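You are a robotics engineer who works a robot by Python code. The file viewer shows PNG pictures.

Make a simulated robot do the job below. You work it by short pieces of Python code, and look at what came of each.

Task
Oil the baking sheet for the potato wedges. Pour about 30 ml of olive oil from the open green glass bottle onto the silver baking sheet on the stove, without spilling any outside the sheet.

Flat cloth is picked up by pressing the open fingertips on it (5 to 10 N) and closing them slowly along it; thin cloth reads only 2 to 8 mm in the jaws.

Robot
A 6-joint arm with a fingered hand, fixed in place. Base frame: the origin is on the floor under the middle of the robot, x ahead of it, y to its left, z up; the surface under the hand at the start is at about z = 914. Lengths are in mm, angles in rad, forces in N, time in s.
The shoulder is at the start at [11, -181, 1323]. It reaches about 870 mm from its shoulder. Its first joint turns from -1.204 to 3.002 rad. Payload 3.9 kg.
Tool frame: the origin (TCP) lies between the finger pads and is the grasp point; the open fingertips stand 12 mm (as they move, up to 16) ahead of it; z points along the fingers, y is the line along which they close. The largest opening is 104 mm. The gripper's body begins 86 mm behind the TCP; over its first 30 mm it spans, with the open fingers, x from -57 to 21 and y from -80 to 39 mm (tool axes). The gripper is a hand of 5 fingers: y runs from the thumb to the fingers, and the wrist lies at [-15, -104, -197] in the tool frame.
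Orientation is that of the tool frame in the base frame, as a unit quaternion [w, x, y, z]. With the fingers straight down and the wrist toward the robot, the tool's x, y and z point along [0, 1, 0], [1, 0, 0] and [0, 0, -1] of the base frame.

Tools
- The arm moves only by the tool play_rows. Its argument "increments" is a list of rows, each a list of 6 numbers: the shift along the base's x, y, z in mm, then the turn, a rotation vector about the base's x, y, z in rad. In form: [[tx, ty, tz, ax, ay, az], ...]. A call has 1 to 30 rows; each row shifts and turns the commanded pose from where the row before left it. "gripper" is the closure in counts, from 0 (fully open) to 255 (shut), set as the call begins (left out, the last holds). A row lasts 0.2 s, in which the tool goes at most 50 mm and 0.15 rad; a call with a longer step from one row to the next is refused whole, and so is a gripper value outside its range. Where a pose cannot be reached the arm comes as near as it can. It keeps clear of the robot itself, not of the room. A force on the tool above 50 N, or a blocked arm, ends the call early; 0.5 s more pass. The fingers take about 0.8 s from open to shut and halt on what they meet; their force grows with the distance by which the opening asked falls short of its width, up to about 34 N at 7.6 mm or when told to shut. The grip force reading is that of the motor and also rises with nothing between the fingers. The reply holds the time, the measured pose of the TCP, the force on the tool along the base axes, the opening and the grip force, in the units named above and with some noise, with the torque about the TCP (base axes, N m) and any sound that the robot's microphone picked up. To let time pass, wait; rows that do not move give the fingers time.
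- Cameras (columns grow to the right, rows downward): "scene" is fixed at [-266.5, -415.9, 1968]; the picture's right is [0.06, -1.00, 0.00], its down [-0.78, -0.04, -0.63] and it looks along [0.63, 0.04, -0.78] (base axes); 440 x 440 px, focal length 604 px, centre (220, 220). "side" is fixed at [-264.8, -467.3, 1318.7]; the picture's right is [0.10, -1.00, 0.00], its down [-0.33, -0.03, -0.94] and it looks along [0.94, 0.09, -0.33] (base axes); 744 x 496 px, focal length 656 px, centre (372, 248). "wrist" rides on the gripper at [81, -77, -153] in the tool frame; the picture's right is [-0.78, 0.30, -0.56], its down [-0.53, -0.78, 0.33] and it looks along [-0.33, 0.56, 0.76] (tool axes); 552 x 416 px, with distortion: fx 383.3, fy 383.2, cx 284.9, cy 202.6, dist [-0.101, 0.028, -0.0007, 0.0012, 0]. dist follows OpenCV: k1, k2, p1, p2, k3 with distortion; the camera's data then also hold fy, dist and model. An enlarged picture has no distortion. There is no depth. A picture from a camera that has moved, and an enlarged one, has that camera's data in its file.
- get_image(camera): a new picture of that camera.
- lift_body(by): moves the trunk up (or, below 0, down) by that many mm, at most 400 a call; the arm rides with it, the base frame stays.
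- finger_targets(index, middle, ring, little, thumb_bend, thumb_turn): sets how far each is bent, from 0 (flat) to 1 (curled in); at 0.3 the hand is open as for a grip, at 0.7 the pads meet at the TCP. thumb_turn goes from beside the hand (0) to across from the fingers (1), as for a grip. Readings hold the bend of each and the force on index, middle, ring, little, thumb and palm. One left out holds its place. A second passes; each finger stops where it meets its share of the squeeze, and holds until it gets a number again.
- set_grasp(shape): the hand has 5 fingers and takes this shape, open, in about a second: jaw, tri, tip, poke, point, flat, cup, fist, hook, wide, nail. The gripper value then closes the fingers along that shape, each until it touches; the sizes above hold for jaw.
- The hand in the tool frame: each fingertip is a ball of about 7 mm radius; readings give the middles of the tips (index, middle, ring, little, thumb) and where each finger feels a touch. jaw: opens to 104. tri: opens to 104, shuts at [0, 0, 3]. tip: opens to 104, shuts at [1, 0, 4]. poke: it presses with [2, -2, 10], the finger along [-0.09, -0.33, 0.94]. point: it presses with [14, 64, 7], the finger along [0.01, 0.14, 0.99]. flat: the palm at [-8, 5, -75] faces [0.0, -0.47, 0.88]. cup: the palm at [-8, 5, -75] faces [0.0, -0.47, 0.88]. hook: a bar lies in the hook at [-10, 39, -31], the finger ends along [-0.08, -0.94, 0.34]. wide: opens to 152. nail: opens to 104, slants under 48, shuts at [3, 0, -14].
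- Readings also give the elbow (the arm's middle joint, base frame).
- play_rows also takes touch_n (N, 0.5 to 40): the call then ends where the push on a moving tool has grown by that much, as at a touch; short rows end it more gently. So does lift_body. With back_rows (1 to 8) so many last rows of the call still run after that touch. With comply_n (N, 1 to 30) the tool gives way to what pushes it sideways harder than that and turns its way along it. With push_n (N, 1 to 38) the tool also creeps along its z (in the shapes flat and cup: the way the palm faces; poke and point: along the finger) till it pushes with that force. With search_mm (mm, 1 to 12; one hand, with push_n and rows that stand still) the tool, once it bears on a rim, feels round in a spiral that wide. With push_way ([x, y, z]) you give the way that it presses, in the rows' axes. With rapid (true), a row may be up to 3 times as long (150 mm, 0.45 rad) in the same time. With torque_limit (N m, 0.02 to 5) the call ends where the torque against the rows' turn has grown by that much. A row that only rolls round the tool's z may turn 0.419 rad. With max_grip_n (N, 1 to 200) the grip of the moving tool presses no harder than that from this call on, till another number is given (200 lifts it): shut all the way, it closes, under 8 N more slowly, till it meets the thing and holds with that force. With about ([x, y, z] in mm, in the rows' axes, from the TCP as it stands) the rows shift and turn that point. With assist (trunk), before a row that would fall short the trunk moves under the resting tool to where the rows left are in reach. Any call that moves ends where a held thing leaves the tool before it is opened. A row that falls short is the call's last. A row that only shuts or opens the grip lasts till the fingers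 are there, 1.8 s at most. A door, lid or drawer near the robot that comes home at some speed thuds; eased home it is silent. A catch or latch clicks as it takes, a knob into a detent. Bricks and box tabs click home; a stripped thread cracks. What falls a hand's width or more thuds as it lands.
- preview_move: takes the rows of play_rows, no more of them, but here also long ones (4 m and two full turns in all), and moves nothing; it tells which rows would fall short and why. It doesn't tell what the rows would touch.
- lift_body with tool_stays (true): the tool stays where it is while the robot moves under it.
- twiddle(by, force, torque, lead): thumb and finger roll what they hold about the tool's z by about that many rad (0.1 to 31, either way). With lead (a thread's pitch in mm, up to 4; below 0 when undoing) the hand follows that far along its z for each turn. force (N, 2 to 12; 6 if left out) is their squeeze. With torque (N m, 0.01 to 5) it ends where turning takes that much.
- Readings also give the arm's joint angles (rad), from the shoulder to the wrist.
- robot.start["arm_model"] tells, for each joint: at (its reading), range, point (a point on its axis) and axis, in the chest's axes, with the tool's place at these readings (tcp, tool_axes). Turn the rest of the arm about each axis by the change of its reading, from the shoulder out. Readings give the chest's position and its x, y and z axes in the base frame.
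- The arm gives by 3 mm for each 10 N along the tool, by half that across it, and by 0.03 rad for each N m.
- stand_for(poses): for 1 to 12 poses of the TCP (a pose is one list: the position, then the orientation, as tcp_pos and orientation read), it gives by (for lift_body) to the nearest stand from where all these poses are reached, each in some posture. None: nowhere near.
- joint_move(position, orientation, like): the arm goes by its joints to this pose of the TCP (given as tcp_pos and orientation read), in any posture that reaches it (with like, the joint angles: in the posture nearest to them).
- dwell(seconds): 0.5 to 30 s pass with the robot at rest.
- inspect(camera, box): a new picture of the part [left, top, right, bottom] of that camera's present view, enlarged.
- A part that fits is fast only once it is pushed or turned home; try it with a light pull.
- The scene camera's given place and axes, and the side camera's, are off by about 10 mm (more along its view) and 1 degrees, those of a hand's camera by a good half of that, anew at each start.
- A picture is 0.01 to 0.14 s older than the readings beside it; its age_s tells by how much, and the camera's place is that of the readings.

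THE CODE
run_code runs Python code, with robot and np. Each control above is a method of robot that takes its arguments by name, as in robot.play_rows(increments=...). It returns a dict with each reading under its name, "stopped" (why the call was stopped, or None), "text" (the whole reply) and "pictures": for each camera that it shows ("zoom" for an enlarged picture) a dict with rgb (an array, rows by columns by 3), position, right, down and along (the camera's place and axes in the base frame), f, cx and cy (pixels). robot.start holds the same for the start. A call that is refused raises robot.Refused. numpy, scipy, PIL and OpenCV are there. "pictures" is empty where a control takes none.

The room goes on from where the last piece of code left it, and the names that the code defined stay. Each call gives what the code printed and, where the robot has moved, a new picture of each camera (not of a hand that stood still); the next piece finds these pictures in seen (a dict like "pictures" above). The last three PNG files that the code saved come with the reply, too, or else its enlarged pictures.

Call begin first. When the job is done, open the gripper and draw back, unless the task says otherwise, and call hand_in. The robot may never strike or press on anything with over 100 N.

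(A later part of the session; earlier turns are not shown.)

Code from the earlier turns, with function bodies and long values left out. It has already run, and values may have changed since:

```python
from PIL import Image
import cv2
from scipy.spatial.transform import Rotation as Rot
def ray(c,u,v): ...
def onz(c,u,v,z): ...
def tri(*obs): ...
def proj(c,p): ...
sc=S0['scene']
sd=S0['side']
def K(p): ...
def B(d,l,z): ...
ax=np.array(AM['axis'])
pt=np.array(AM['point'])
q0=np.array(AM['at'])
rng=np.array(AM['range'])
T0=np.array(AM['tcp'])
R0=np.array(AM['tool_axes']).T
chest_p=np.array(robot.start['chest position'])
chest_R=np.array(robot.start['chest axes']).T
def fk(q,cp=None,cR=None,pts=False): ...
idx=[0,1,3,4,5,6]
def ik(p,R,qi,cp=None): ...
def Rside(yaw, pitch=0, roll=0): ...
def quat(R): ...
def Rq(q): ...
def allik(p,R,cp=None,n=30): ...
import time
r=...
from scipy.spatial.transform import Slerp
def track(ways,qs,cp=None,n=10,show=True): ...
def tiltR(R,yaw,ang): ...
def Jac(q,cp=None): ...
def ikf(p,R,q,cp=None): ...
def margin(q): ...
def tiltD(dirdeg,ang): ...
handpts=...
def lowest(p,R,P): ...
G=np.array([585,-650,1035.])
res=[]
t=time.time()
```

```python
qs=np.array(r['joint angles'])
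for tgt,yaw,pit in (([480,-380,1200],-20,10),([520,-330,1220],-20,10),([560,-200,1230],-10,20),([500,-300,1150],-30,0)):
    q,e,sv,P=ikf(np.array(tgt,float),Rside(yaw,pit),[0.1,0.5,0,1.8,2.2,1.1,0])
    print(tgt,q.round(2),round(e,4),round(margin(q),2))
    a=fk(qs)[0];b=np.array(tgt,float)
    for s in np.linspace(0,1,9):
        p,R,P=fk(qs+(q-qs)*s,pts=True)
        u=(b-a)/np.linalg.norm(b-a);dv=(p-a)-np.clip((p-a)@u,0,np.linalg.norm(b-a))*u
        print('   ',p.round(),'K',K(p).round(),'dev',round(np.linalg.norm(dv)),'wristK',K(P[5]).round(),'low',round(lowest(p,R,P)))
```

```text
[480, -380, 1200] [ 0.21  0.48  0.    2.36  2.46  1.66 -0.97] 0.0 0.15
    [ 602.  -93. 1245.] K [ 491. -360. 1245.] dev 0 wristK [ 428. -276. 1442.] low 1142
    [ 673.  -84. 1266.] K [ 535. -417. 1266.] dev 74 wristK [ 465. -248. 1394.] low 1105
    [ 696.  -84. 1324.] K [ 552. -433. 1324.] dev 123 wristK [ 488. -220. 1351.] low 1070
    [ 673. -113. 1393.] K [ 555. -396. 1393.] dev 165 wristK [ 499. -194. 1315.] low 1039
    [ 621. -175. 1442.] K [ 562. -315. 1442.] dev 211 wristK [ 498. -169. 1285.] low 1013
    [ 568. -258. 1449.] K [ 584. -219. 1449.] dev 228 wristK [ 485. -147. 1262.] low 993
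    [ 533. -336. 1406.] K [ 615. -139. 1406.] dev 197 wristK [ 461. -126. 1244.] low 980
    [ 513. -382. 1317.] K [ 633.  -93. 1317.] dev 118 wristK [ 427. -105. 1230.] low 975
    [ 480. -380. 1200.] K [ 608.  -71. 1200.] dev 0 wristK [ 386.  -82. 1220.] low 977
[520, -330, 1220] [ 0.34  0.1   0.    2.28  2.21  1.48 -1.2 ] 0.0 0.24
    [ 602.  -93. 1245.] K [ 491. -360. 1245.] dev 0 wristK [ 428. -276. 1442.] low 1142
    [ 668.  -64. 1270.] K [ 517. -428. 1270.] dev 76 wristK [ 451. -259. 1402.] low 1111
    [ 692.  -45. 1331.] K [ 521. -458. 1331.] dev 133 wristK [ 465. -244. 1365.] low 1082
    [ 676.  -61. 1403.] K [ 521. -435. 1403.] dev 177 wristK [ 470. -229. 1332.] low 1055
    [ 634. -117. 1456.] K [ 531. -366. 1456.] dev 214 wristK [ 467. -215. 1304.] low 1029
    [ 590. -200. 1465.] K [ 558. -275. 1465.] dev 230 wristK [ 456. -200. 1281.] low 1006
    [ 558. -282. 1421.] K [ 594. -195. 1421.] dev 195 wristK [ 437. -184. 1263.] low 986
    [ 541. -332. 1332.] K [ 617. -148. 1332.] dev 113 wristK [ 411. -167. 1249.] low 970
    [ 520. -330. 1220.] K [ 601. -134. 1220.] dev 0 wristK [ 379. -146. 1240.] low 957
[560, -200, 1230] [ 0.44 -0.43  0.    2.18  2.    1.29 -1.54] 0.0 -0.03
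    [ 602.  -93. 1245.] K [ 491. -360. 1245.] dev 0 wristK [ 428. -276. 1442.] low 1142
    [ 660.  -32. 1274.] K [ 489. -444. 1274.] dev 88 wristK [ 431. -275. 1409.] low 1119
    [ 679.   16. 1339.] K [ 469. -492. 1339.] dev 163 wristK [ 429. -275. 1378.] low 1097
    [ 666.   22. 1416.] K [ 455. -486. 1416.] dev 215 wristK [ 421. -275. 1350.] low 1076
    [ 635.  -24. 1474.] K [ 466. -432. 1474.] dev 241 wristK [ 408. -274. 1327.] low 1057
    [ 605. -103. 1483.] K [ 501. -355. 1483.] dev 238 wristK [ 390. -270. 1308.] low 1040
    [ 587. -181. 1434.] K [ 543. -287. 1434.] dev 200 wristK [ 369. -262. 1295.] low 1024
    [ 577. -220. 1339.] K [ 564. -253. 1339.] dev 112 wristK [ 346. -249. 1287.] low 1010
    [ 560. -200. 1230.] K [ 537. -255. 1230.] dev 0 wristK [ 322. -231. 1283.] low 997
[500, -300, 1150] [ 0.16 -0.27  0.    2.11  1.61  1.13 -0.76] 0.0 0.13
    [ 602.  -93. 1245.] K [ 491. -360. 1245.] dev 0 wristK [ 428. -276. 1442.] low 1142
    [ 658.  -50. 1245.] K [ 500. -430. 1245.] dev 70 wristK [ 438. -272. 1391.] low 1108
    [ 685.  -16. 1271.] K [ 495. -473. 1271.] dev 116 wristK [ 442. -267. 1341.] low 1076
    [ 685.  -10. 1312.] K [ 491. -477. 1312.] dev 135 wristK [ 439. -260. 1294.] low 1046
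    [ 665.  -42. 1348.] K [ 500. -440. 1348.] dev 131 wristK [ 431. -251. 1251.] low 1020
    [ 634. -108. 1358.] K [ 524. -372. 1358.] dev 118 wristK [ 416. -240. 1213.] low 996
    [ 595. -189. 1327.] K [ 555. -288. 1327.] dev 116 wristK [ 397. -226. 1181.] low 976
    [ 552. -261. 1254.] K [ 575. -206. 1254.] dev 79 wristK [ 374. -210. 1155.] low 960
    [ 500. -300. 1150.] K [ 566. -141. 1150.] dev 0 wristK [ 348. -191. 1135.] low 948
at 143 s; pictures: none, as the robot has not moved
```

```python
for tgt,yaw,pit in (([500,-400,1120],-25,0),([480,-450,1120],-25,0),([500,-480,1110],-20,0)):
    q,e,sv,P=ikf(np.array(tgt,float),Rside(yaw,pit),[0.1,0.5,0,1.8,2.2,1.1,0])
    print(tgt,q.round(2),round(e,4),round(margin(q),2))
    a=fk(qs)[0];b=np.array(tgt,float)
    for s in np.linspace(0,1,9):
        p,R,P=fk(qs+(q-qs)*s,pts=True)
        u=(b-a)/np.linalg.norm(b-a);dv=(p-a)-np.clip((p-a)@u,0,np.linalg.norm(b-a))*u
        print('   ',p.round(),'K',K(p).round(),'dev',round(np.linalg.norm(dv)),'wristK',K(P[5]).round(),'elbK',K(P[3]).round(),'low',round(lowest(p,R,P)))
```

```text
[500, -400, 1120] [ 0.09  0.28  0.    2.1   2.1   1.31 -0.62] 0.0 0.41
    [ 602.  -93. 1245.] K [ 491. -360. 1245.] dev 0 wristK [ 428. -276. 1442.] elbK [ 262. -164. 1207.] low 1142
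    [ 667.  -76. 1238.] K [ 525. -418. 1238.] dev 67 wristK [ 461. -259. 1382.] elbK [ 272. -139. 1167.] low 1102
    [ 698.  -66. 1260.] K [ 540. -446. 1260.] dev 100 wristK [ 482. -241. 1325.] elbK [ 278. -109. 1129.] low 1064
    [ 696.  -82. 1296.] K [ 550. -435. 1296.] dev 108 wristK [ 494. -220. 1272.] elbK [ 280.  -74. 1094.] low 1029
    [ 671. -129. 1327.] K [ 566. -383. 1327.] dev 113 wristK [ 495. -198. 1225.] elbK [ 277.  -35. 1065.] low 1000
    [ 634. -204. 1332.] K [ 593. -304. 1332.] dev 133 wristK [ 486. -174. 1184.] elbK [ 271.    8. 1041.] low 976
    [ 594. -289. 1299.] K [ 624. -216. 1299.] dev 130 wristK [ 470. -151. 1150.] elbK [ 263.   53. 1023.] low 958
    [ 552. -361. 1224.] K [ 646. -135. 1224.] dev 86 wristK [ 446. -126. 1124.] elbK [ 254.   99. 1012.] low 947
    [ 500. -400. 1120.] K [ 636.  -71. 1120.] dev 0 wristK [ 415. -101. 1105.] elbK [ 243.  145. 1009.] low 944
[480, -450, 1120] [ 0.03  0.55  0.    2.11  2.28  1.41 -0.49] 0.0 0.4
    [ 602.  -93. 1245.] K [ 491. -360. 1245.] dev 0 wristK [ 428. -276. 1442.] elbK [ 262. -164. 1207.] low 1142
    [ 670.  -90. 1234.] K [ 538. -411. 1234.] dev 69 wristK [ 471. -252. 1377.] elbK [ 281. -133. 1163.] low 1098
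    [ 702.  -93. 1253.] K [ 562. -430. 1253.] dev 100 wristK [ 500. -225. 1316.] elbK [ 293.  -93. 1122.] low 1057
    [ 697. -119. 1288.] K [ 577. -409. 1288.] dev 107 wristK [ 516. -195. 1261.] elbK [ 299.  -48. 1087.] low 1022
    [ 666. -174. 1318.] K [ 594. -349. 1318.] dev 123 wristK [ 520. -165. 1214.] elbK [ 301.    2. 1059.] low 994
    [ 624. -252. 1324.] K [ 619. -264. 1324.] dev 140 wristK [ 513. -135. 1175.] elbK [ 299.   56. 1040.] low 975
    [ 581. -337. 1292.] K [ 650. -172. 1292.] dev 133 wristK [ 496. -106. 1144.] elbK [ 295.  111. 1031.] low 966
    [ 538. -410. 1220.] K [ 670.  -90. 1220.] dev 88 wristK [ 470.  -79. 1121.] elbK [ 289.  165. 1031.] low 966
    [ 480. -450. 1120.] K [ 658.  -21. 1120.] dev 0 wristK [ 437.  -52. 1105.] elbK [ 284.  216. 1041.] low 976
[500, -480, 1110] [ 0.03  0.69  0.    2.01  2.41  1.31 -0.37] 0.0 0.45
    [ 602.  -93. 1245.] K [ 491. -360. 1245.] dev 0 wristK [ 428. -276. 1442.] elbK [ 262. -164. 1207.] low 1142
    [ 671.  -95. 1226.] K [ 541. -407. 1226.] dev 71 wristK [ 478. -251. 1374.] elbK [ 285. -129. 1162.] low 1097
    [ 703. -103. 1236.] K [ 570. -424. 1236.] dev 102 wristK [ 512. -221. 1309.] elbK [ 301.  -86. 1121.] low 1056
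    [ 702. -131. 1262.] K [ 589. -403. 1262.] dev 108 wristK [ 533. -187. 1251.] elbK [ 311.  -35. 1087.] low 1022
    [ 677. -187. 1288.] K [ 611. -347. 1288.] dev 115 wristK [ 540. -152. 1202.] elbK [ 316.   20. 1062.] low 997
    [ 641. -265. 1294.] K [ 641. -265. 1294.] dev 126 wristK [ 537. -118. 1162.] elbK [ 317.   78. 1047.] low 982
    [ 602. -353. 1267.] K [ 675. -176. 1267.] dev 121 wristK [ 523.  -85. 1131.] elbK [ 315.  137. 1043.] low 978
    [ 559. -430. 1202.] K [ 700.  -91. 1202.] dev 81 wristK [ 500.  -54. 1109.] elbK [ 312.  193. 1050.] low 985
    [ 500. -480. 1110.] K [ 693.  -14. 1110.] dev 0 wristK [ 470.  -25. 1095.] elbK [ 310.  244. 1067.] low 1002
at 143 s; pictures: none, as the robot has not moved
```

```python
def brief(r):
    print('stop',r['stopped'],'t',r['time_s'],'p',r['tcp_pos'],'o',r['orientation'],'F',r['ft_force'],'T',r['ft_torque'],'w',r['grip_width'],r['grasp_force'],'q',r['joint angles'],'chest',r['chest position'], r.get('mean force'))
tgt=np.array([480,-450,1120.])
q,e,sv,P=ikf(tgt,Rside(-25,0),[0.1,0.5,0,1.8,2.2,1.1,0])
try:
    r=robot.joint_move(position=tgt.tolist(),orientation=quat(Rside(-25,0)),like=q.tolist())
    print(r['text'])
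except robot.Refused as ex: print(ex)
```

```text
it found no way there; nothing moved
at 143 s; pictures: scene, wrist, side
```

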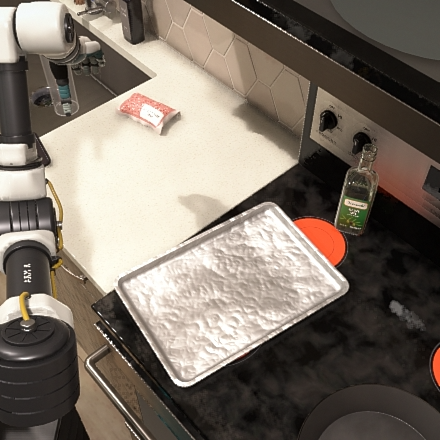

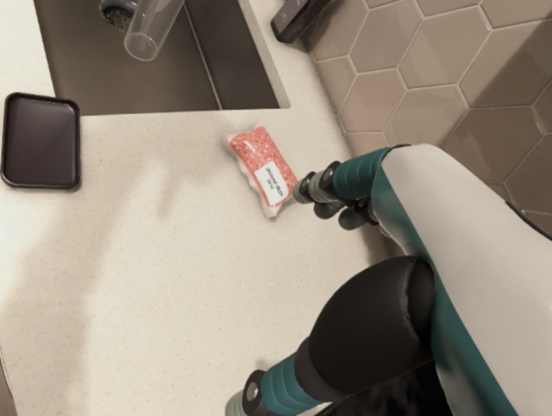

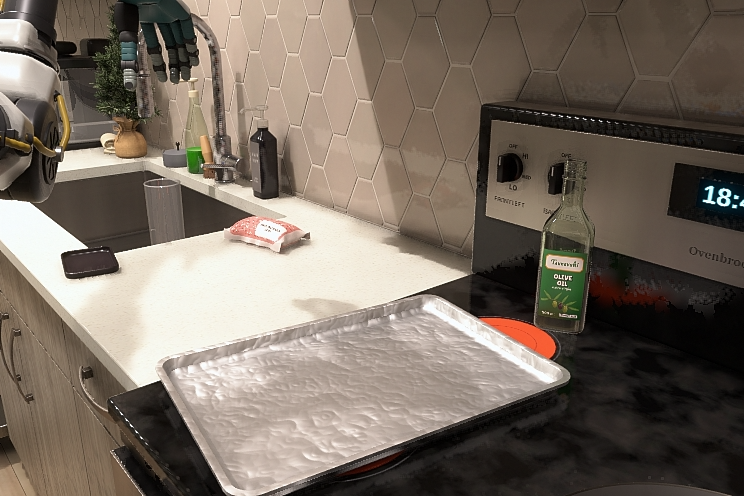

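```python
for p,R in (([480,-450,1120],Rside(-25,0)),([585,-650,1035],Rside(-15,0)),([540,-520,1100],Rside(-20,0))):
    print(robot.stand_for(poses=[list(p)+quat(R)]))
    pc=np.array(r['tcp_pos']);Rc=Rq(r['orientation'])
    rv=Rot.from_matrix(R@Rc.T).as_rotvec()
    x=robot.preview_move(increments=[(np.r_[np.array(p)-pc,rv]/10).tolist()]*10)
    print(x['text'])
```

```text
{'stopped': None, 'text': 'by: 0.0', 'by': 0.0, 'pictures': {}}
every row is in reach
fingertips at the last pose, as now bent (base frame): [[457.0, -502.0, 1127.0], [458.0, -503.0, 1110.0], [454.0, -502.0, 1093.0], [438.0, -492.0, 1078.0], [506.0, -396.0, 1120.0]]
{'stopped': None, 'text': 'by: -200.0', 'by': -200.0, 'pictures': {}}
would fall short: row 9, 10 (row 9: joint 6 at its end (1 is at the shoulder); short by 30.0 mm and 0.122 rad; another posture of the arm reaches the last pose; with assist the robot looks for a place from which the rows are in reach)
fingertips at the last pose, as now bent (base frame): [[572.0, -705.0, 1042.0], [573.0, -706.0, 1025.0], [569.0, -705.0, 1008.0], [551.0, -698.0, 993.0], [602.0, -592.0, 1035.0]]
{'stopped': None, 'text': 'by: 0.0', 'by': 0.0, 'pictures': {}}
would fall short: row 10 (row 10: joint 6 at its end (1 is at the shoulder); short by 6.0 mm and 0.035 rad; another posture of the arm reaches the last pose; with assist the robot looks for a place from which the rows are in reach)
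fingertips at the last pose, as now bent (base frame): [[522.0, -574.0, 1107.0], [523.0, -575.0, 1090.0], [519.0, -574.0, 1073.0], [502.0, -565.0, 1058.0], [561.0, -463.0, 1100.0]]
at 143 s; pictures: scene, wrist, side
```

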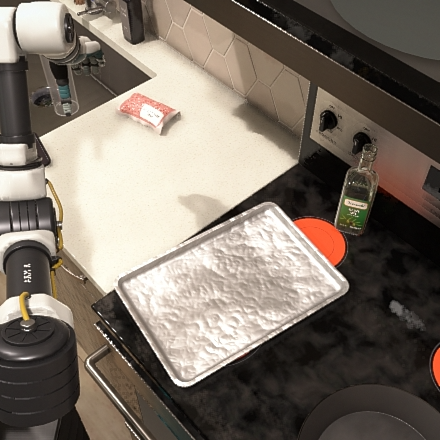

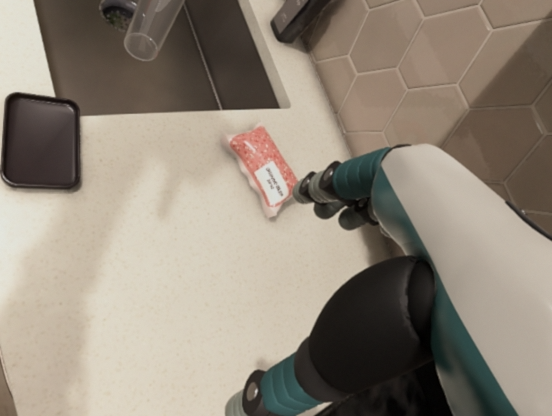

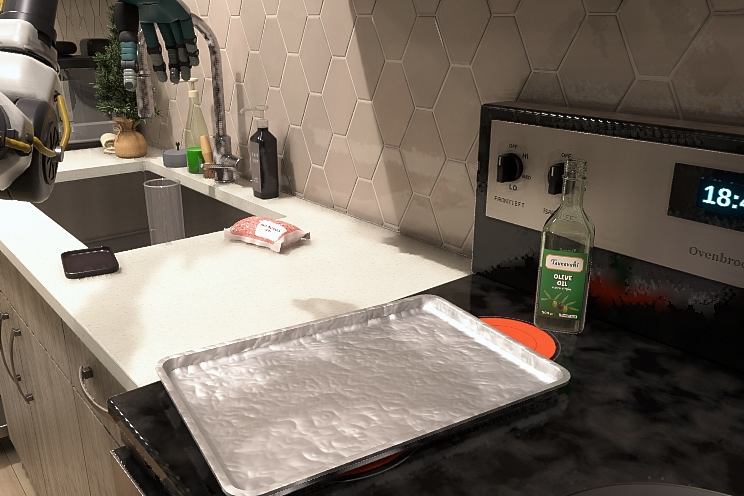

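```python
qT=q.copy()
def jm(qq):
    global r
    p,R=fk(qq,np.array(r['chest position']))
    try:
        r=robot.joint_move(position=p.tolist(),orientation=quat(R),like=list(map(float,qq)));brief(r);return True
    except robot.Refused as ex: print('refused',ex);return False
jm(qs+(qT-qs)*0.3)
```

```text
refused it found no way there; nothing moved
at 143 s; pictures: scene, wrist, side
```

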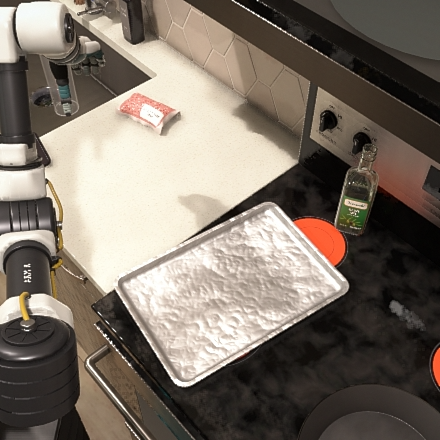

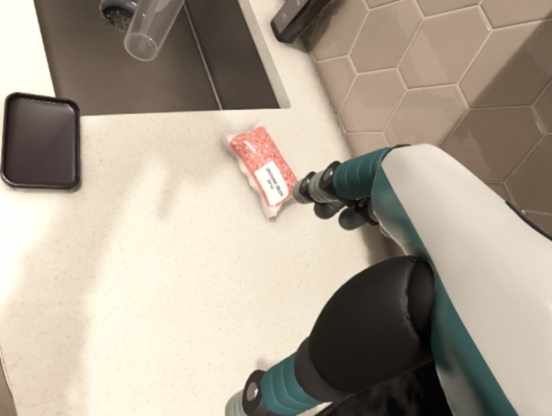

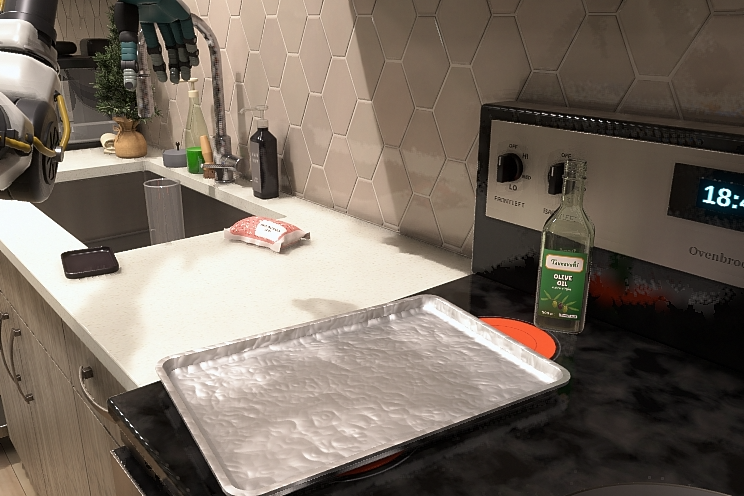

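```python
pc=np.array(r['tcp_pos']);Rc=Rq(r['orientation'])
R=Rside(-25,0);rv=Rot.from_matrix(R@Rc.T).as_rotvec();print(rv)
qq=qs.copy()
for s in np.linspace(0,1,11):
    p=pc+(np.array([480,-450,1120])-pc)*s;Rr=Rot.from_rotvec(rv*s).as_matrix()@Rc
    qq,e,sv,P=ikf(p,Rr,qq);print(round(s,1),qq.round(2),round(sv,2),'TCP',K(p).round(),'wr',K(P[5]).round(),'elb',K(P[3]).round(),'cam',K(p+Rr@[81,-77,-153]).round(),round(lowest(p,Rr,P)))
```

```text
[ 0.964 -1.523 -1.525]
0.0 [ 1.1  -0.34  0.    1.43 -0.32 -1.89  0.05] 0.52 TCP [ 492. -361. 1244.] wr [ 429. -277. 1441.] elb [ 263. -164. 1207.] cam [ 381. -364. 1397.] 1142
0.1 [ 0.94 -0.31  0.    1.69 -0.35 -1.83  0.14] 0.48 TCP [ 509. -327. 1232.] wr [ 424. -221. 1409.] elb [ 257. -143. 1161.] cam [ 391. -321. 1380.] 1096
0.2 [ 0.79 -0.27  0.    1.88 -0.35 -1.72  0.26] 0.44 TCP [ 525. -293. 1219.] wr [ 417. -172. 1373.] elb [ 250. -116. 1119.] cam [ 401. -280. 1361.] 1054
0.3 [ 0.64 -0.21  0.    2.03 -0.35 -1.57  0.42] 0.41 TCP [ 542. -259. 1207.] wr [ 409. -132. 1334.] elb [ 240.  -82. 1080.] cam [ 409. -241. 1341.] 1015
0.4 [ 0.48 -0.15  0.    2.13 -0.37 -1.4   0.64] 0.39 TCP [ 558. -225. 1194.] wr [ 401. -100. 1293.] elb [ 228.  -39. 1046.] cam [ 418. -205. 1320.] 981
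0.5 [ 0.33 -0.07  0.    2.16 -0.44 -1.2   0.93] 0.4 TCP [ 575. -191. 1182.] wr [ 396.  -77. 1253.] elb [ 215.    9. 1020.] cam [ 427. -172. 1298.] 955
0.6 [ 0.2   0.01  0.    2.13 -0.58 -1.02  1.31] 0.39 TCP [ 591. -157. 1170.] wr [ 394.  -61. 1215.] elb [ 205.   58. 1004.] cam [ 436. -141. 1277.] 939
0.7 [ 0.1   0.1   0.    2.06 -0.79 -0.93  1.77] 0.34 TCP [ 608. -123. 1157.] wr [ 397.  -53. 1180.] elb [204. 102. 998.] cam [ 447. -113. 1256.] 933
0.8 [ 0.05  0.19  0.    1.96 -1.   -0.94  2.23] 0.34 TCP [ 625.  -89. 1145.] wr [ 404.  -49. 1149.] elb [211. 133. 999.] cam [ 458.  -88. 1236.] 934
0.9 [ 0.03  0.24  0.    1.86 -1.13 -1.03  2.6 ] 0.37 TCP [ 641.  -55. 1132.] wr [ 418.  -50. 1124.] elb [ 220.  149. 1002.] cam [ 472.  -64. 1218.] 937
1.0 [ 0.05  0.28  0.    1.75 -1.19 -1.14  2.9 ] 0.41 TCP [ 658.  -21. 1120.] wr [ 437.  -52. 1105.] elb [ 232.  152. 1006.] cam [ 488.  -41. 1201.] 941
at 143 s; pictures: none, as the robot has not moved
```

```python
cmd={'p':np.array(r['tcp_pos']),'R':Rq(r['orientation'])}
def sync():
    cmd['p']=np.array(r['tcp_pos']);cmd['R']=Rq(r['orientation'])
def go(p=None,R=None,v=20,w=0.07,quiet=False,still=0,**kw):
    global r
    p=cmd['p'] if p is None else np.array(p,float);R=cmd['R'] if R is None else R
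    dp=p-cmd['p'];rv=Rot.from_matrix(R@cmd['R'].T).as_rotvec()
    n=max(1,int(np.ceil(max(np.linalg.norm(dp)/v,np.linalg.norm(rv)/w))))
    rows=[np.r_[dp/n,rv/n].tolist()]*n+[[0]*6]*still
    while rows:
        r=robot.play_rows(increments=rows[:30],**kw);rows=rows[30:]
        if r['stopped']: print('STOPPED',r['text']);sync();return False
    cmd['p']=p;cmd['R']=R
    if not quiet:
        brief(r);print('   err',(np.array(r['tcp_pos'])-p).round(1),Rot.from_matrix(Rq(r['orientation'])@R.T).as_rotvec().round(3))
    return True
s=0.3
go(pc+(np.array([480,-450,1120])-pc)*s,Rot.from_rotvec(rv*s).as_matrix()@Rc)
print(r['text'])
```

```text
stop None t 145.7 p [566.9, -198.6, 1204.6] o [0.058, 0.822, 0.505, 0.257] F [0.6, -0.3, -0.6] T [-0.03, 0.0, 0.02] w 103.4 0.0 q [0.641, -0.225, 0.0, 2.03, -0.365, -1.569, 0.41] chest [-27.5, -2.8, 1322.4] None
   err [ 0.7  1.4 -2.1] [-0.006  0.001  0.   ]
time_s: 145.7
tcp_pos: [566.9, -198.6, 1204.6]
orientation: [0.058, 0.822, 0.505, 0.257]
ft_force: [0.6, -0.3, -0.6]
ft_torque: [-0.03, 0.0, 0.02]
grip_width: 103.4
grasp_force: 0.0
shape: jaw
bend: [0.3, 0.3, 0.3, 0.3, 0.3, 0.97]
finger forces: [0.0, 0.0, 0.0, 0.0, 0.0, 0.0]
fingertips: [[6.1, 58.1, 3.0], [-11.8, 59.5, 5.0], [-28.2, 58.1, -0.1], [-43.5, 56.6, -19.2], [-0.1, -59.2, 2.2]]
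joint angles: [0.641, -0.225, 0.0, 2.03, -0.365, -1.569, 0.41]
elbow: [229.9, -104.5, 1080.4]
joints allow a turn about the tool's z of: [0.0, -2.269]
trunk travel left (down, up): [-425.0, 32.0]
chest position: [-27.5, -2.8, 1322.4]
chest axes: [[1.0, 0.0, -0.0045], [0.0, 1.0, 0.0018], [0.0045, -0.0018, 1.0]]
at 146 s; pictures: scene, wrist, side
```

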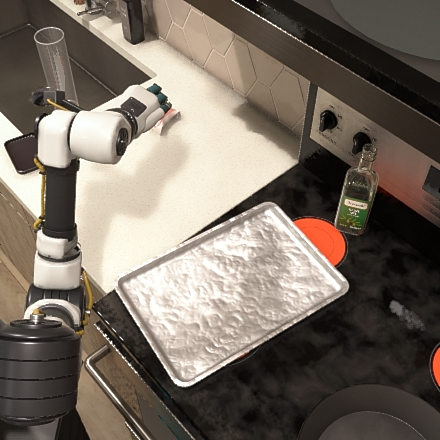

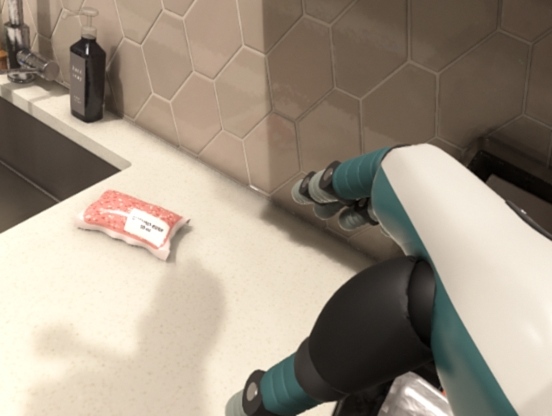

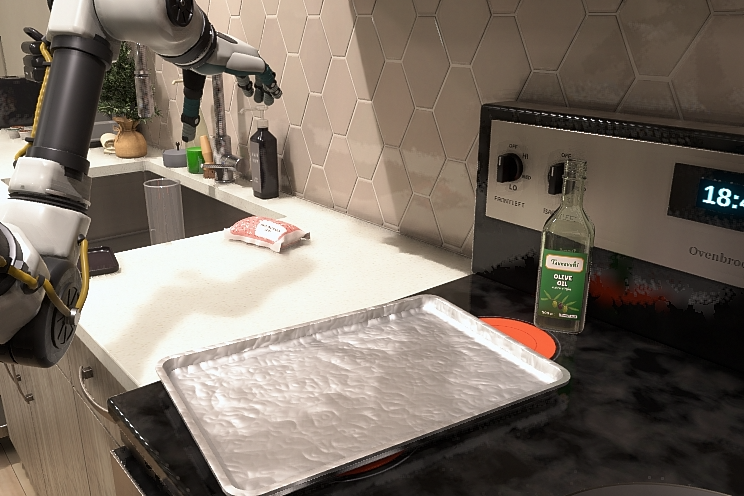

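```python
qs=np.array(r['joint angles'])
def simj(qa,qb,n=9):
    for s in np.linspace(0,1,n):
        p,R,P=fk(qa+(qb-qa)*s,pts=True)
        print('  ',round(s,2),(qa+(qb-qa)*s).round(2),'K',K(p).round(),'wristK',K(P[5]).round(),'elbK',K(P[3]).round(),'cam',K(p+R@[81,-77,-153]).round(),'low',round(lowest(p,R,P)))
simj(qs,qT)
q2,e,sv,P=ikf(np.array([500,-480,1110.]),Rside(-20,0),[0.1,0.5,0,1.8,2.2,1.1,0])
simj(qs,q2)
```

```text
0.0 [ 0.64 -0.22  0.    2.03 -0.36 -1.57  0.41] K [ 541. -260. 1207.] wristK [ 406. -134. 1334.] elbK [ 237.  -84. 1081.] cam [ 407. -243. 1341.] low 1016
   0.12 [ 0.56 -0.13  0.    2.04 -0.03 -1.2   0.3 ] K [ 554. -304. 1236.] wristK [ 432. -128. 1299.] elbK [ 248.  -51. 1061.] cam [ 402. -230. 1322.] low 996
   0.25 [ 0.49 -0.03  0.    2.05  0.3  -0.82  0.19] K [ 545. -324. 1273.] wristK [ 451. -121. 1264.] elbK [ 257.  -14. 1044.] cam [ 398. -208. 1304.] low 979
   0.38 [ 0.41  0.06  0.    2.06  0.63 -0.45  0.07] K [ 535. -310. 1311.] wristK [ 464. -114. 1230.] elbK [ 264.   24. 1031.] cam [ 399. -181. 1287.] low 966
   0.5 [ 0.33  0.16  0.    2.07  0.96 -0.08 -0.04] K [ 540. -267. 1336.] wristK [ 470. -106. 1198.] elbK [ 269.   63. 1023.] cam [ 405. -151. 1273.] low 958
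   0.62 [ 0.26  0.26  0.    2.08  1.29  0.29 -0.15] K [ 569. -206. 1336.] wristK [ 470.  -96. 1168.] elbK [ 273.  103. 1020.] cam [ 417. -121. 1261.] low 955
   0.75 [ 0.18  0.35  0.    2.09  1.62  0.67 -0.26] K [ 613. -140. 1299.] wristK [ 464.  -84. 1142.] elbK [ 277.  142. 1022.] cam [ 437.  -92. 1248.] low 957
   0.88 [ 0.1   0.45  0.    2.1   1.95  1.04 -0.38] K [ 651.  -78. 1223.] wristK [ 452.  -69. 1121.] elbK [ 281.  180. 1029.] cam [ 462.  -66. 1230.] low 964
   1.0 [ 0.03  0.55  0.    2.11  2.28  1.41 -0.49] K [ 658.  -21. 1120.] wristK [ 437.  -52. 1105.] elbK [ 284.  216. 1041.] cam [ 487.  -41. 1201.] low 976
   0.0 [ 0.64 -0.22  0.    2.03 -0.36 -1.57  0.41] K [ 541. -260. 1207.] wristK [ 406. -134. 1334.] elbK [ 237.  -84. 1081.] cam [ 407. -243. 1341.] low 1016
   0.12 [ 0.56 -0.11  0.    2.03 -0.02 -1.21  0.31] K [ 556. -304. 1229.] wristK [ 437. -128. 1296.] elbK [ 252.  -47. 1060.] cam [ 407. -230. 1319.] low 995
   0.25 [ 0.49  0.    0.    2.03  0.33 -0.85  0.21] K [ 551. -325. 1257.] wristK [ 461. -120. 1259.] elbK [ 265.   -6. 1044.] cam [ 408. -207. 1298.] low 979
   0.38 [ 0.41  0.12  0.    2.02  0.68 -0.49  0.12] K [ 544. -314. 1287.] wristK [ 478. -111. 1222.] elbK [ 275.   37. 1033.] cam [ 414. -178. 1279.] low 968
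   0.5 [ 0.33  0.23  0.    2.02  1.02 -0.13  0.02] K [ 554. -275. 1308.] wristK [ 489.  -99. 1187.] elbK [ 284.   80. 1027.] cam [ 425. -145. 1263.] low 962
   0.62 [ 0.26  0.34  0.    2.02  1.37  0.23 -0.08] K [ 588. -217. 1308.] wristK [ 492.  -84. 1156.] elbK [ 291.  124. 1028.] cam [ 442. -111. 1249.] low 963
   0.75 [ 0.18  0.46  0.    2.02  1.72  0.59 -0.18] K [ 637. -151. 1275.] wristK [ 489.  -67. 1129.] elbK [ 297.  167. 1036.] cam [ 466.  -79. 1235.] low 971
   0.88 [ 0.1   0.57  0.    2.01  2.07  0.95 -0.27] K [ 680.  -83. 1205.] wristK [ 481.  -47. 1108.] elbK [ 304.  207. 1049.] cam [ 494.  -48. 1217.] low 984
   1.0 [ 0.03  0.69  0.    2.01  2.41  1.31 -0.37] K [ 693.  -14. 1110.] wristK [ 470.  -25. 1095.] elbK [ 310.  244. 1067.] cam [ 522.  -19. 1191.] low 1002
at 146 s; pictures: none, as the robot has not moved
```

```python
ok=jm(q2)
if not ok: ok=jm(qs+(q2-qs)*0.75)
if ok: sync()
```

```text
refused it found no way there; nothing moved
refused it found no way there; nothing moved
at 146 s; pictures: scene, wrist, side
```

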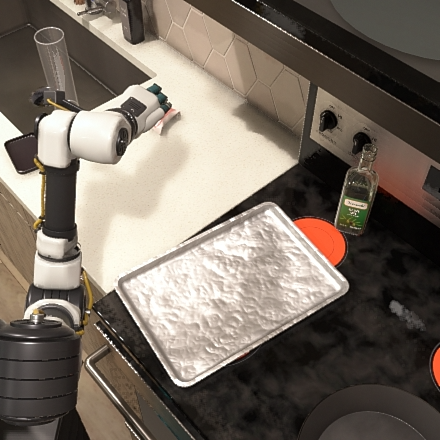

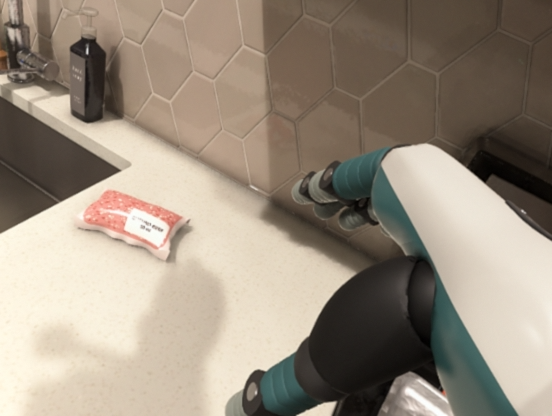

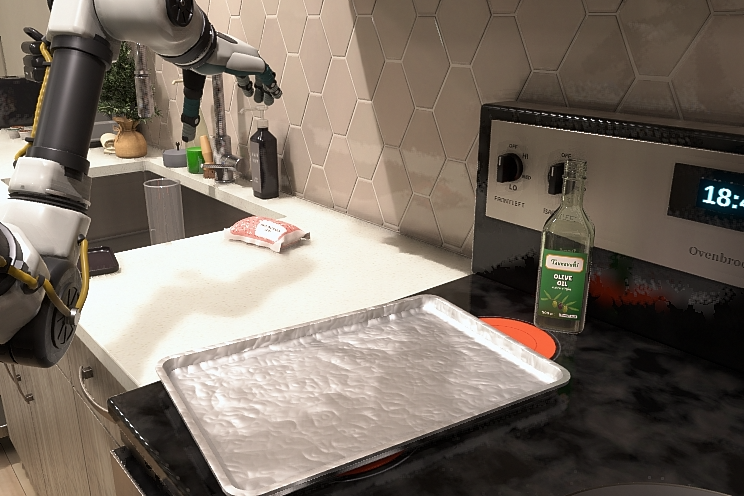

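```python
def rows_from_q(qa,qb,n):
    rows=[];p0,R0_=cmd['p'].copy(),cmd['R'].copy()
    pa,Ra=fk(qa);dp=p0-pa;dR=Rot.from_matrix(R0_@Ra.T).as_rotvec()
    for s in np.linspace(0,1,n+1)[1:]:
        p,R=fk(qa+(qb-qa)*s);p=p+dp*(1-s);R=Rot.from_rotvec(dR*(1-s)).as_matrix()@R
        rows.append(np.r_[p-p0,Rot.from_matrix(R@R0_.T).as_rotvec()].tolist());p0,R0_=p,R
    return rows,p0,R0_
rows,pe,Re=rows_from_q(qs,q2,30)
print(np.abs(np.linalg.norm(np.array(rows)[:,:3],axis=1)).max(),np.linalg.norm(np.array(rows)[:,3:],axis=1).max())
print(robot.preview_move(increments=rows)['text'])
rv_=Rot.from_matrix(Rside(-15,0)@Re.T).as_rotvec()
rows2,pe,Re=rows_from_q(qs,q2,26)
print(robot.preview_move(increments=rows2+[(np.r_[np.array([585,-650,1035])-pe,rv_]/4).tolist()]*4)['text'])
for s in np.linspace(0,1,21): print(round(s,2),np.linalg.svd(Jac(qs+(q2-qs)*s)[2])[1][-1].round(3),np.linalg.det(Jac(qs+(q2-qs)*s)[2]).round(3))
```

```text
32.4235553450892 0.12246178830796572
would fall short: row 19 (row 19: the arm can't take that pose from this posture; short by 22.0 mm and 0.087 rad; another posture of the arm reaches the last pose; with assist the robot looks for a place from which the rows are in reach)
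fingertips at the last pose, as now bent (base frame): [[481.0, -533.0, 1116.0], [482.0, -534.0, 1099.0], [478.0, -533.0, 1082.0], [461.0, -525.0, 1067.0], [521.0, -423.0, 1110.0]]
every row is in reach
fingertips at the last pose, as now bent (base frame): [[572.0, -704.0, 1041.0], [572.0, -706.0, 1024.0], [568.0, -705.0, 1007.0], [551.0, -698.0, 992.0], [601.0, -591.0, 1035.0]]
0.0 0.407 -2.747
0.05 0.416 -2.717
0.1 0.427 -2.654
0.15 0.436 -2.562
0.2 0.437 -2.441
0.25 0.421 -2.285
0.3 0.382 -2.088
0.35 0.322 -1.839
0.4 0.251 -1.531
0.45 0.176 -1.164
0.5 0.105 -0.741
0.55 0.037 -0.275
0.6 0.028 0.215
0.65 0.09 0.708
0.7 0.151 1.179
0.75 0.209 1.605
0.8 0.264 1.967
0.85 0.314 2.254
0.9 0.355 2.46
0.95 0.383 2.586
1.0 0.391 2.639
at 146 s; pictures: scene, wrist, side
```

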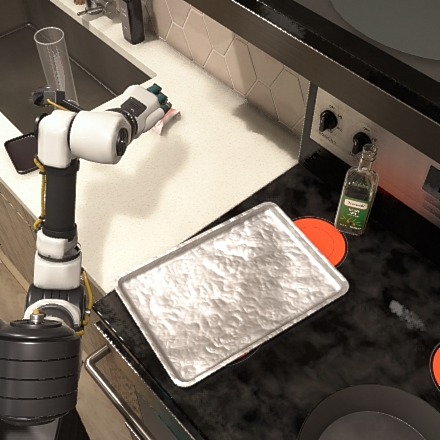

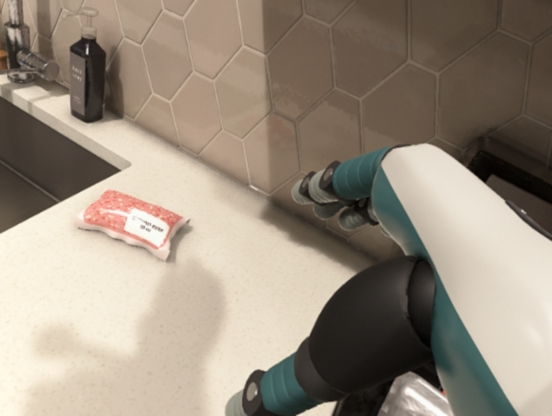

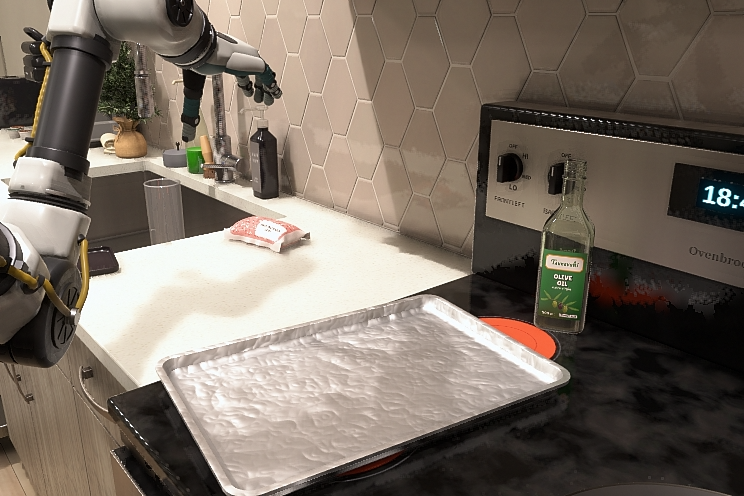

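```python
qa=qs+(q2-qs)*0.42
rows,pe,Re=rows_from_q(qs,qa,20)
r=robot.play_rows(increments=rows);brief(r);cmd['p'],cmd['R']=pe,Re
print(qa)
ok=jm(qs+(q2-qs)*0.72)
if ok: sync()
```

```text
stop None t 151.1 p [599.0, -169.8, 1295.4] o [0.164, 0.468, 0.56, 0.664] F [0.7, 0.2, 0.6] T [-0.02, -0.01, 0.04] w 103.6 0.1 q [0.382, 0.136, 0.0, 2.032, 0.787, -0.37, 0.073] chest [-27.7, -3.3, 1322.5] None
[ 0.382  0.157  0.     2.022  0.802 -0.362  0.082]
refused it found no way there; nothing moved
at 151 s; pictures: scene, wrist, side
```

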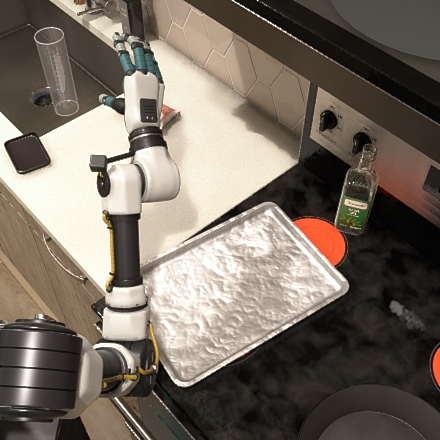

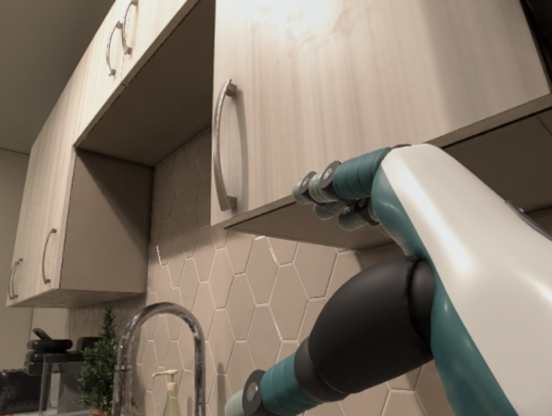

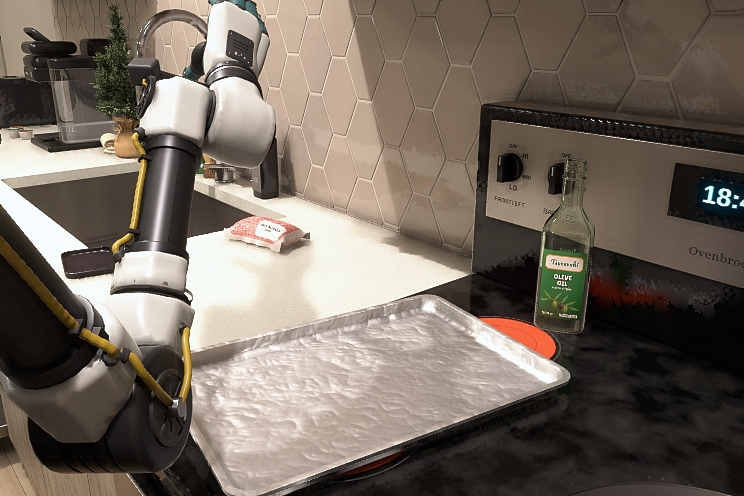

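```python
w1=seen['wrist'];print(w1['position'],K(w1['position']))
Image.fromarray(w1['rgb']).resize((1104,832),Image.LANCZOS).save('z1.png')
for z in (1360,1380,1400,1420,1450):
    print(z,[K(onz(w1,u,v,z)).round() for u,v in ((213,226),(290,196),(445,136),(550,97),(345,250),(232,232))])
print('wall',K(onz(sc,158,45,914)),K(onz(sc,295,158,914)),K(onz(sd,300,197,914)),K(onz(sd,465,256,914)))
```

```text
[ 412.8 -174.  1272.4] [ 414.93  -168.857 1272.4  ]
1360 [array([ 600., -459., 1360.]), array([ 598., -355., 1360.]), array([ 596., -237., 1360.]), array([ 596., -188., 1360.]), array([ 806., -470., 1360.]), array([ 628., -468., 1360.])]
1380 [array([ 642., -525., 1380.]), array([ 640., -397., 1380.]), array([ 637., -253., 1380.]), array([ 638., -193., 1380.]), array([ 895., -539., 1380.]), array([ 677., -537., 1380.])]
1400 [array([ 685., -591., 1400.]), array([ 681., -440., 1400.]), array([ 678., -269., 1400.]), array([ 679., -197., 1400.]), array([ 985., -608., 1400.]), array([ 725., -605., 1400.])]
1420 [array([ 727., -658., 1420.]), array([ 723., -482., 1420.]), array([ 719., -284., 1420.]), array([ 720., -202., 1420.]), array([1074., -676., 1420.]), array([ 774., -674., 1420.])]
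1450 [array([ 790., -757., 1450.]), array([ 786., -546., 1450.]), array([ 781., -308., 1450.]), array([ 782., -209., 1450.]), array([1208., -780., 1450.]), array([ 847., -776., 1450.])]
wall [ 975.347 -764.236  914.   ] [ 938.909 -175.75   914.   ] [ 984.682 -783.924  914.   ] [ 983.666 -241.184  914.   ]
at 151 s; pictures: z1.png
```

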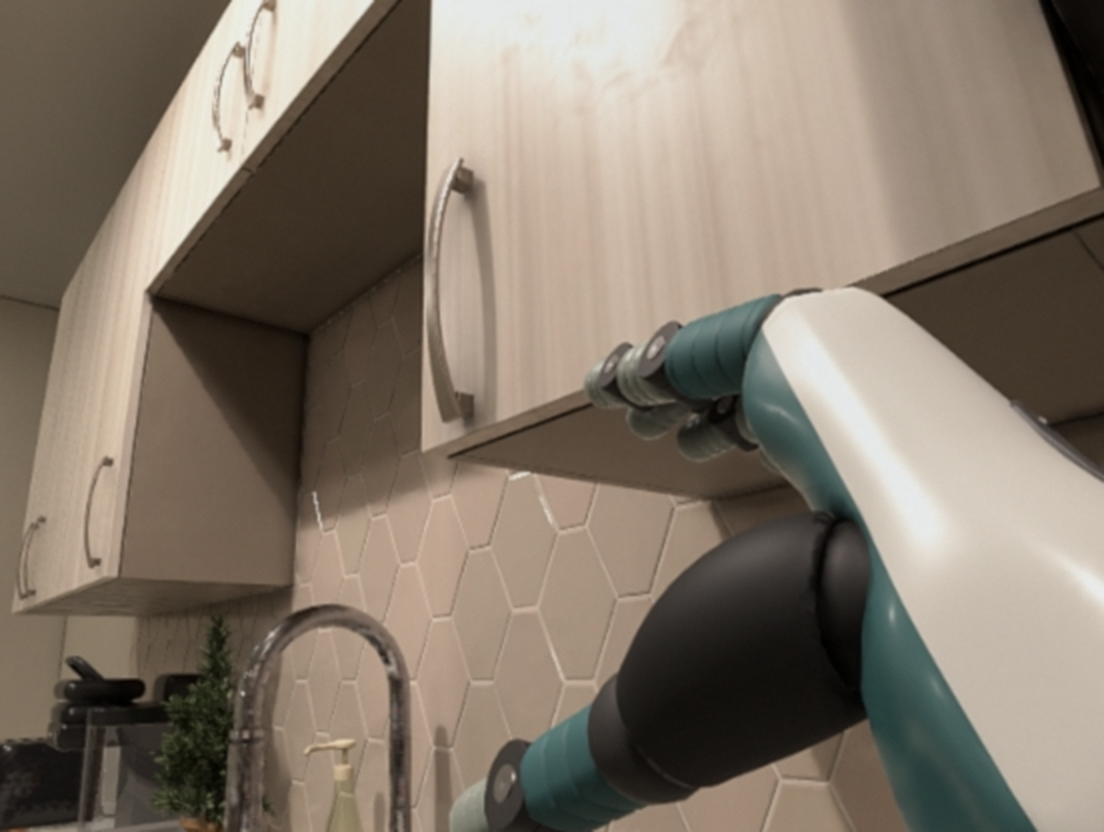

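```python
for s in np.linspace(.42,1,8):
    p,R=fk(qs+(q2-qs)*s);H=np.array([K(p+R@h) for h in [[24,74,11],[-58,74,11],[24,-68,11],[0,65,-50],[-58,65,-50]]])
    print(round(s,2),H[H[:,2].argmax()].round(),H[H[:,0].argmax()].round())
qn=np.array(r['joint angles'])
ok=jm(qs+(q2-qs)*0.47)
if ok: sync()
```

```text
0.42 [ 559. -317. 1372.] [ 631. -304. 1336.]
0.5 [ 571. -273. 1385.] [ 642. -267. 1345.]
0.59 [ 596. -221. 1385.] [ 664. -220. 1339.]
0.67 [ 632. -165. 1368.] [ 694. -168. 1314.]
0.75 [ 673. -110. 1332.] [ 724. -114. 1269.]
0.83 [ 708.  -56. 1278.] [ 747.  -60. 1205.]
0.92 [ 731.   -3. 1209.] [ 752.   -6. 1130.]
1.0 [ 674.  -80. 1134.] [ 734.   48. 1052.]
stop None t 152.1 p [589.4, -187.1, 1306.1] o [0.159, 0.448, 0.522, 0.708] F [0.4, 0.1, -0.2] T [0.02, 0.02, -0.02] w 103.6 0.0 q [0.351, 0.199, 0.0, 2.03, 0.929, -0.223, 0.054] chest [-27.8, -3.7, 1322.5] None
at 152 s; pictures: scene, wrist, side
```

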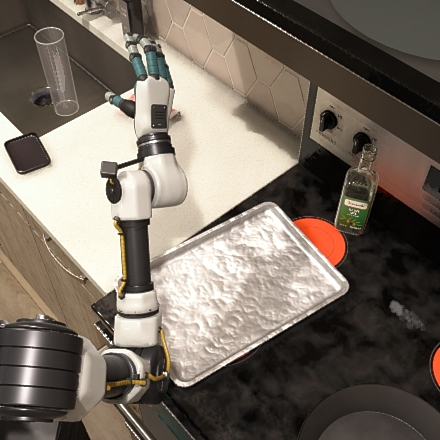

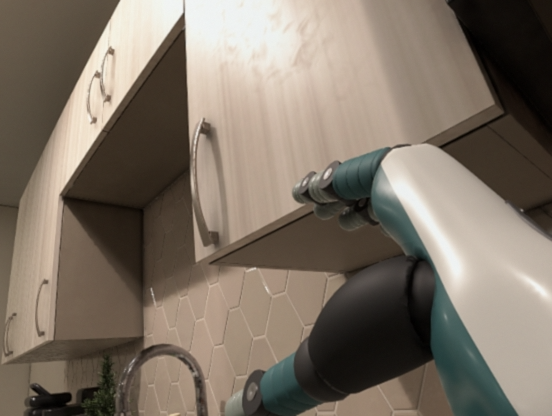

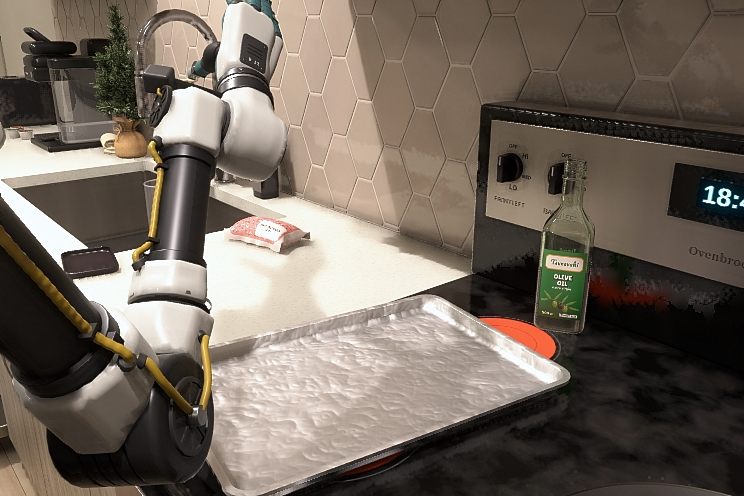

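```python
qn=np.array(r['joint angles'])
W=[qn+[0,0,0,-0.2,0,0,0]]
for s in (0.68,0.8):
    x=qs+(q2-qs)*s;x[3]=1.85;W.append(x)
W.append(q2)
a=qn
for b in W:
    for s in np.linspace(0,1,4)[1:]:
        p,R,P=fk(a+(b-a)*s,pts=True);H=np.array([K(p+R@h) for h in [[24,74,11],[-58,74,11],[24,-68,11],[0,65,-50],[-58,65,-50]]])
        print(H[H[:,2].argmax()].round(),H[H[:,0].argmax()].round(),K(P[4]).round(),K(P[5]).round(),round(lowest(p,R,P)))
    a=b
for b in W[:2]:
    if not jm(b): break
sync()
```

```text
[ 583. -302. 1354.] [ 653. -291. 1313.] [ 344.    3. 1071.] [ 495. -106. 1180.] 963
[ 603. -312. 1323.] [ 671. -298. 1278.] [ 347.    2. 1065.] [ 504. -109. 1161.] 963
[ 621. -320. 1290.] [ 687. -303. 1243.] [ 350.    1. 1059.] [ 512. -112. 1142.] 963
[ 640. -273. 1302.] [ 703. -261. 1251.] [ 355.   25. 1054.] [ 516.  -99. 1125.] 962
[ 664. -220. 1302.] [ 723. -211. 1246.] [ 360.   49. 1052.] [ 517.  -86. 1110.] 963
[ 692. -164. 1290.] [ 746. -157. 1227.] [ 365.   73. 1051.] [ 516.  -73. 1097.] 966
[ 710. -131. 1274.] [ 758. -125. 1209.] [ 367.   87. 1051.] [ 515.  -65. 1089.] 968
[ 726.  -99. 1255.] [ 769.  -93. 1185.] [ 370.  100. 1052.] [ 514.  -57. 1082.] 971
[ 740.  -66. 1232.] [ 776.  -61. 1159.] [ 372.  113. 1053.] [ 512.  -49. 1076.] 975
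[ 746.  -21. 1208.] [ 772.  -18. 1130.] [ 373.  132. 1061.] [ 500.  -41. 1081.] 983
[ 744.   17. 1174.] [ 759.   18. 1093.] [ 374.  150. 1070.] [ 486.  -33. 1088.] 992
[ 674.  -80. 1134.] [ 734.   48. 1052.] [ 374.  166. 1080.] [ 470.  -25. 1095.] 1002
stop None t 153.2 p [635.5, -205.8, 1217.3] o [0.117, 0.526, 0.521, 0.662] F [0.1, -0.2, 0.9] T [0.0, 0.01, 0.01] w 103.6 0.1 q [0.346, 0.192, 0.0, 1.843, 0.89, -0.227, 0.086] chest [-27.8, -3.5, 1322.5] None
stop None t 154.8 p [598.2, -332.1, 1225.0] o [0.135, 0.529, 0.281, 0.789] F [0.1, -0.8, -0.2] T [-0.02, 0.0, 0.03] w 103.6 0.0 q [0.216, 0.403, 0.0, 1.868, 1.56, 0.391, -0.148] chest [-27.3, -3.3, 1322.2] None
at 155 s; pictures: scene, wrist, side
```

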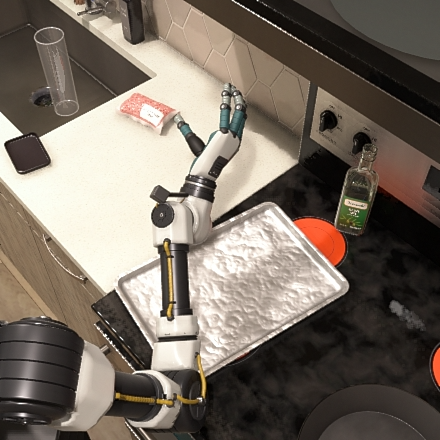

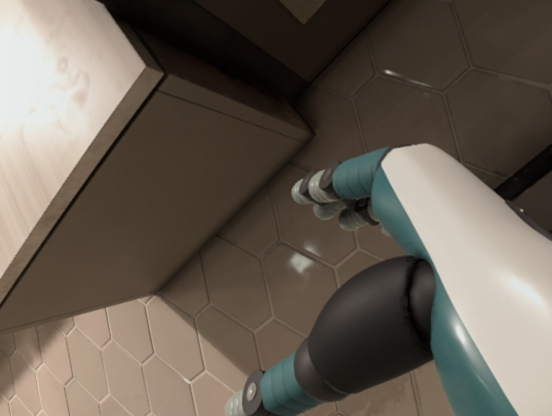

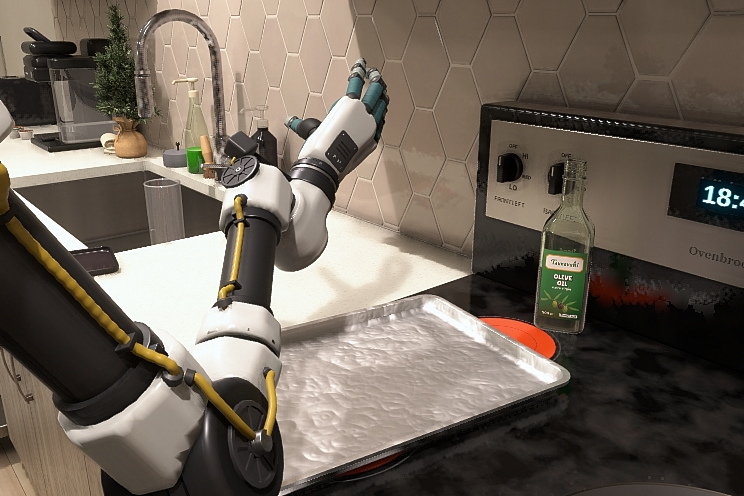

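```python
qn=np.array(r['joint angles'])
rows,pe,Re=rows_from_q(qn,q2,24)
print(robot.preview_move(increments=rows)['text'])
r=robot.play_rows(increments=rows);brief(r);cmd['p'],cmd['R']=pe,Re
go([500,-480,1110.],Rside(-20,0),still=3)
```

```text
every row is in reach
fingertips at the last pose, as now bent (base frame): [[483.0, -535.0, 1116.0], [483.0, -536.0, 1099.0], [479.0, -535.0, 1082.0], [462.0, -526.0, 1067.0], [521.0, -424.0, 1110.0]]
stop None t 160.6 p [499.5, -481.4, 1111.0] o [0.122, 0.697, -0.121, 0.696] F [1.3, 0.4, -0.8] T [0.01, -0.01, -0.04] w 103.6 0.0 q [0.023, 0.684, 0.0, 2.023, 2.409, 1.309, -0.377] chest [-28.8, -5.2, 1322.3] None
stop None t 161.5 p [499.2, -479.6, 1111.3] o [0.122, 0.697, -0.121, 0.696] F [0.5, -0.8, 0.6] T [0.0, 0.01, -0.02] w 103.6 0.2 q [0.023, 0.682, 0.0, 2.025, 2.409, 1.309, -0.379] chest [-28.8, -5.3, 1322.3] [0.06, 0.0, 0.14]
   err [-0.8  0.4  1.3] [-0.001  0.002  0.004]
at 162 s; pictures: scene, wrist, side
```

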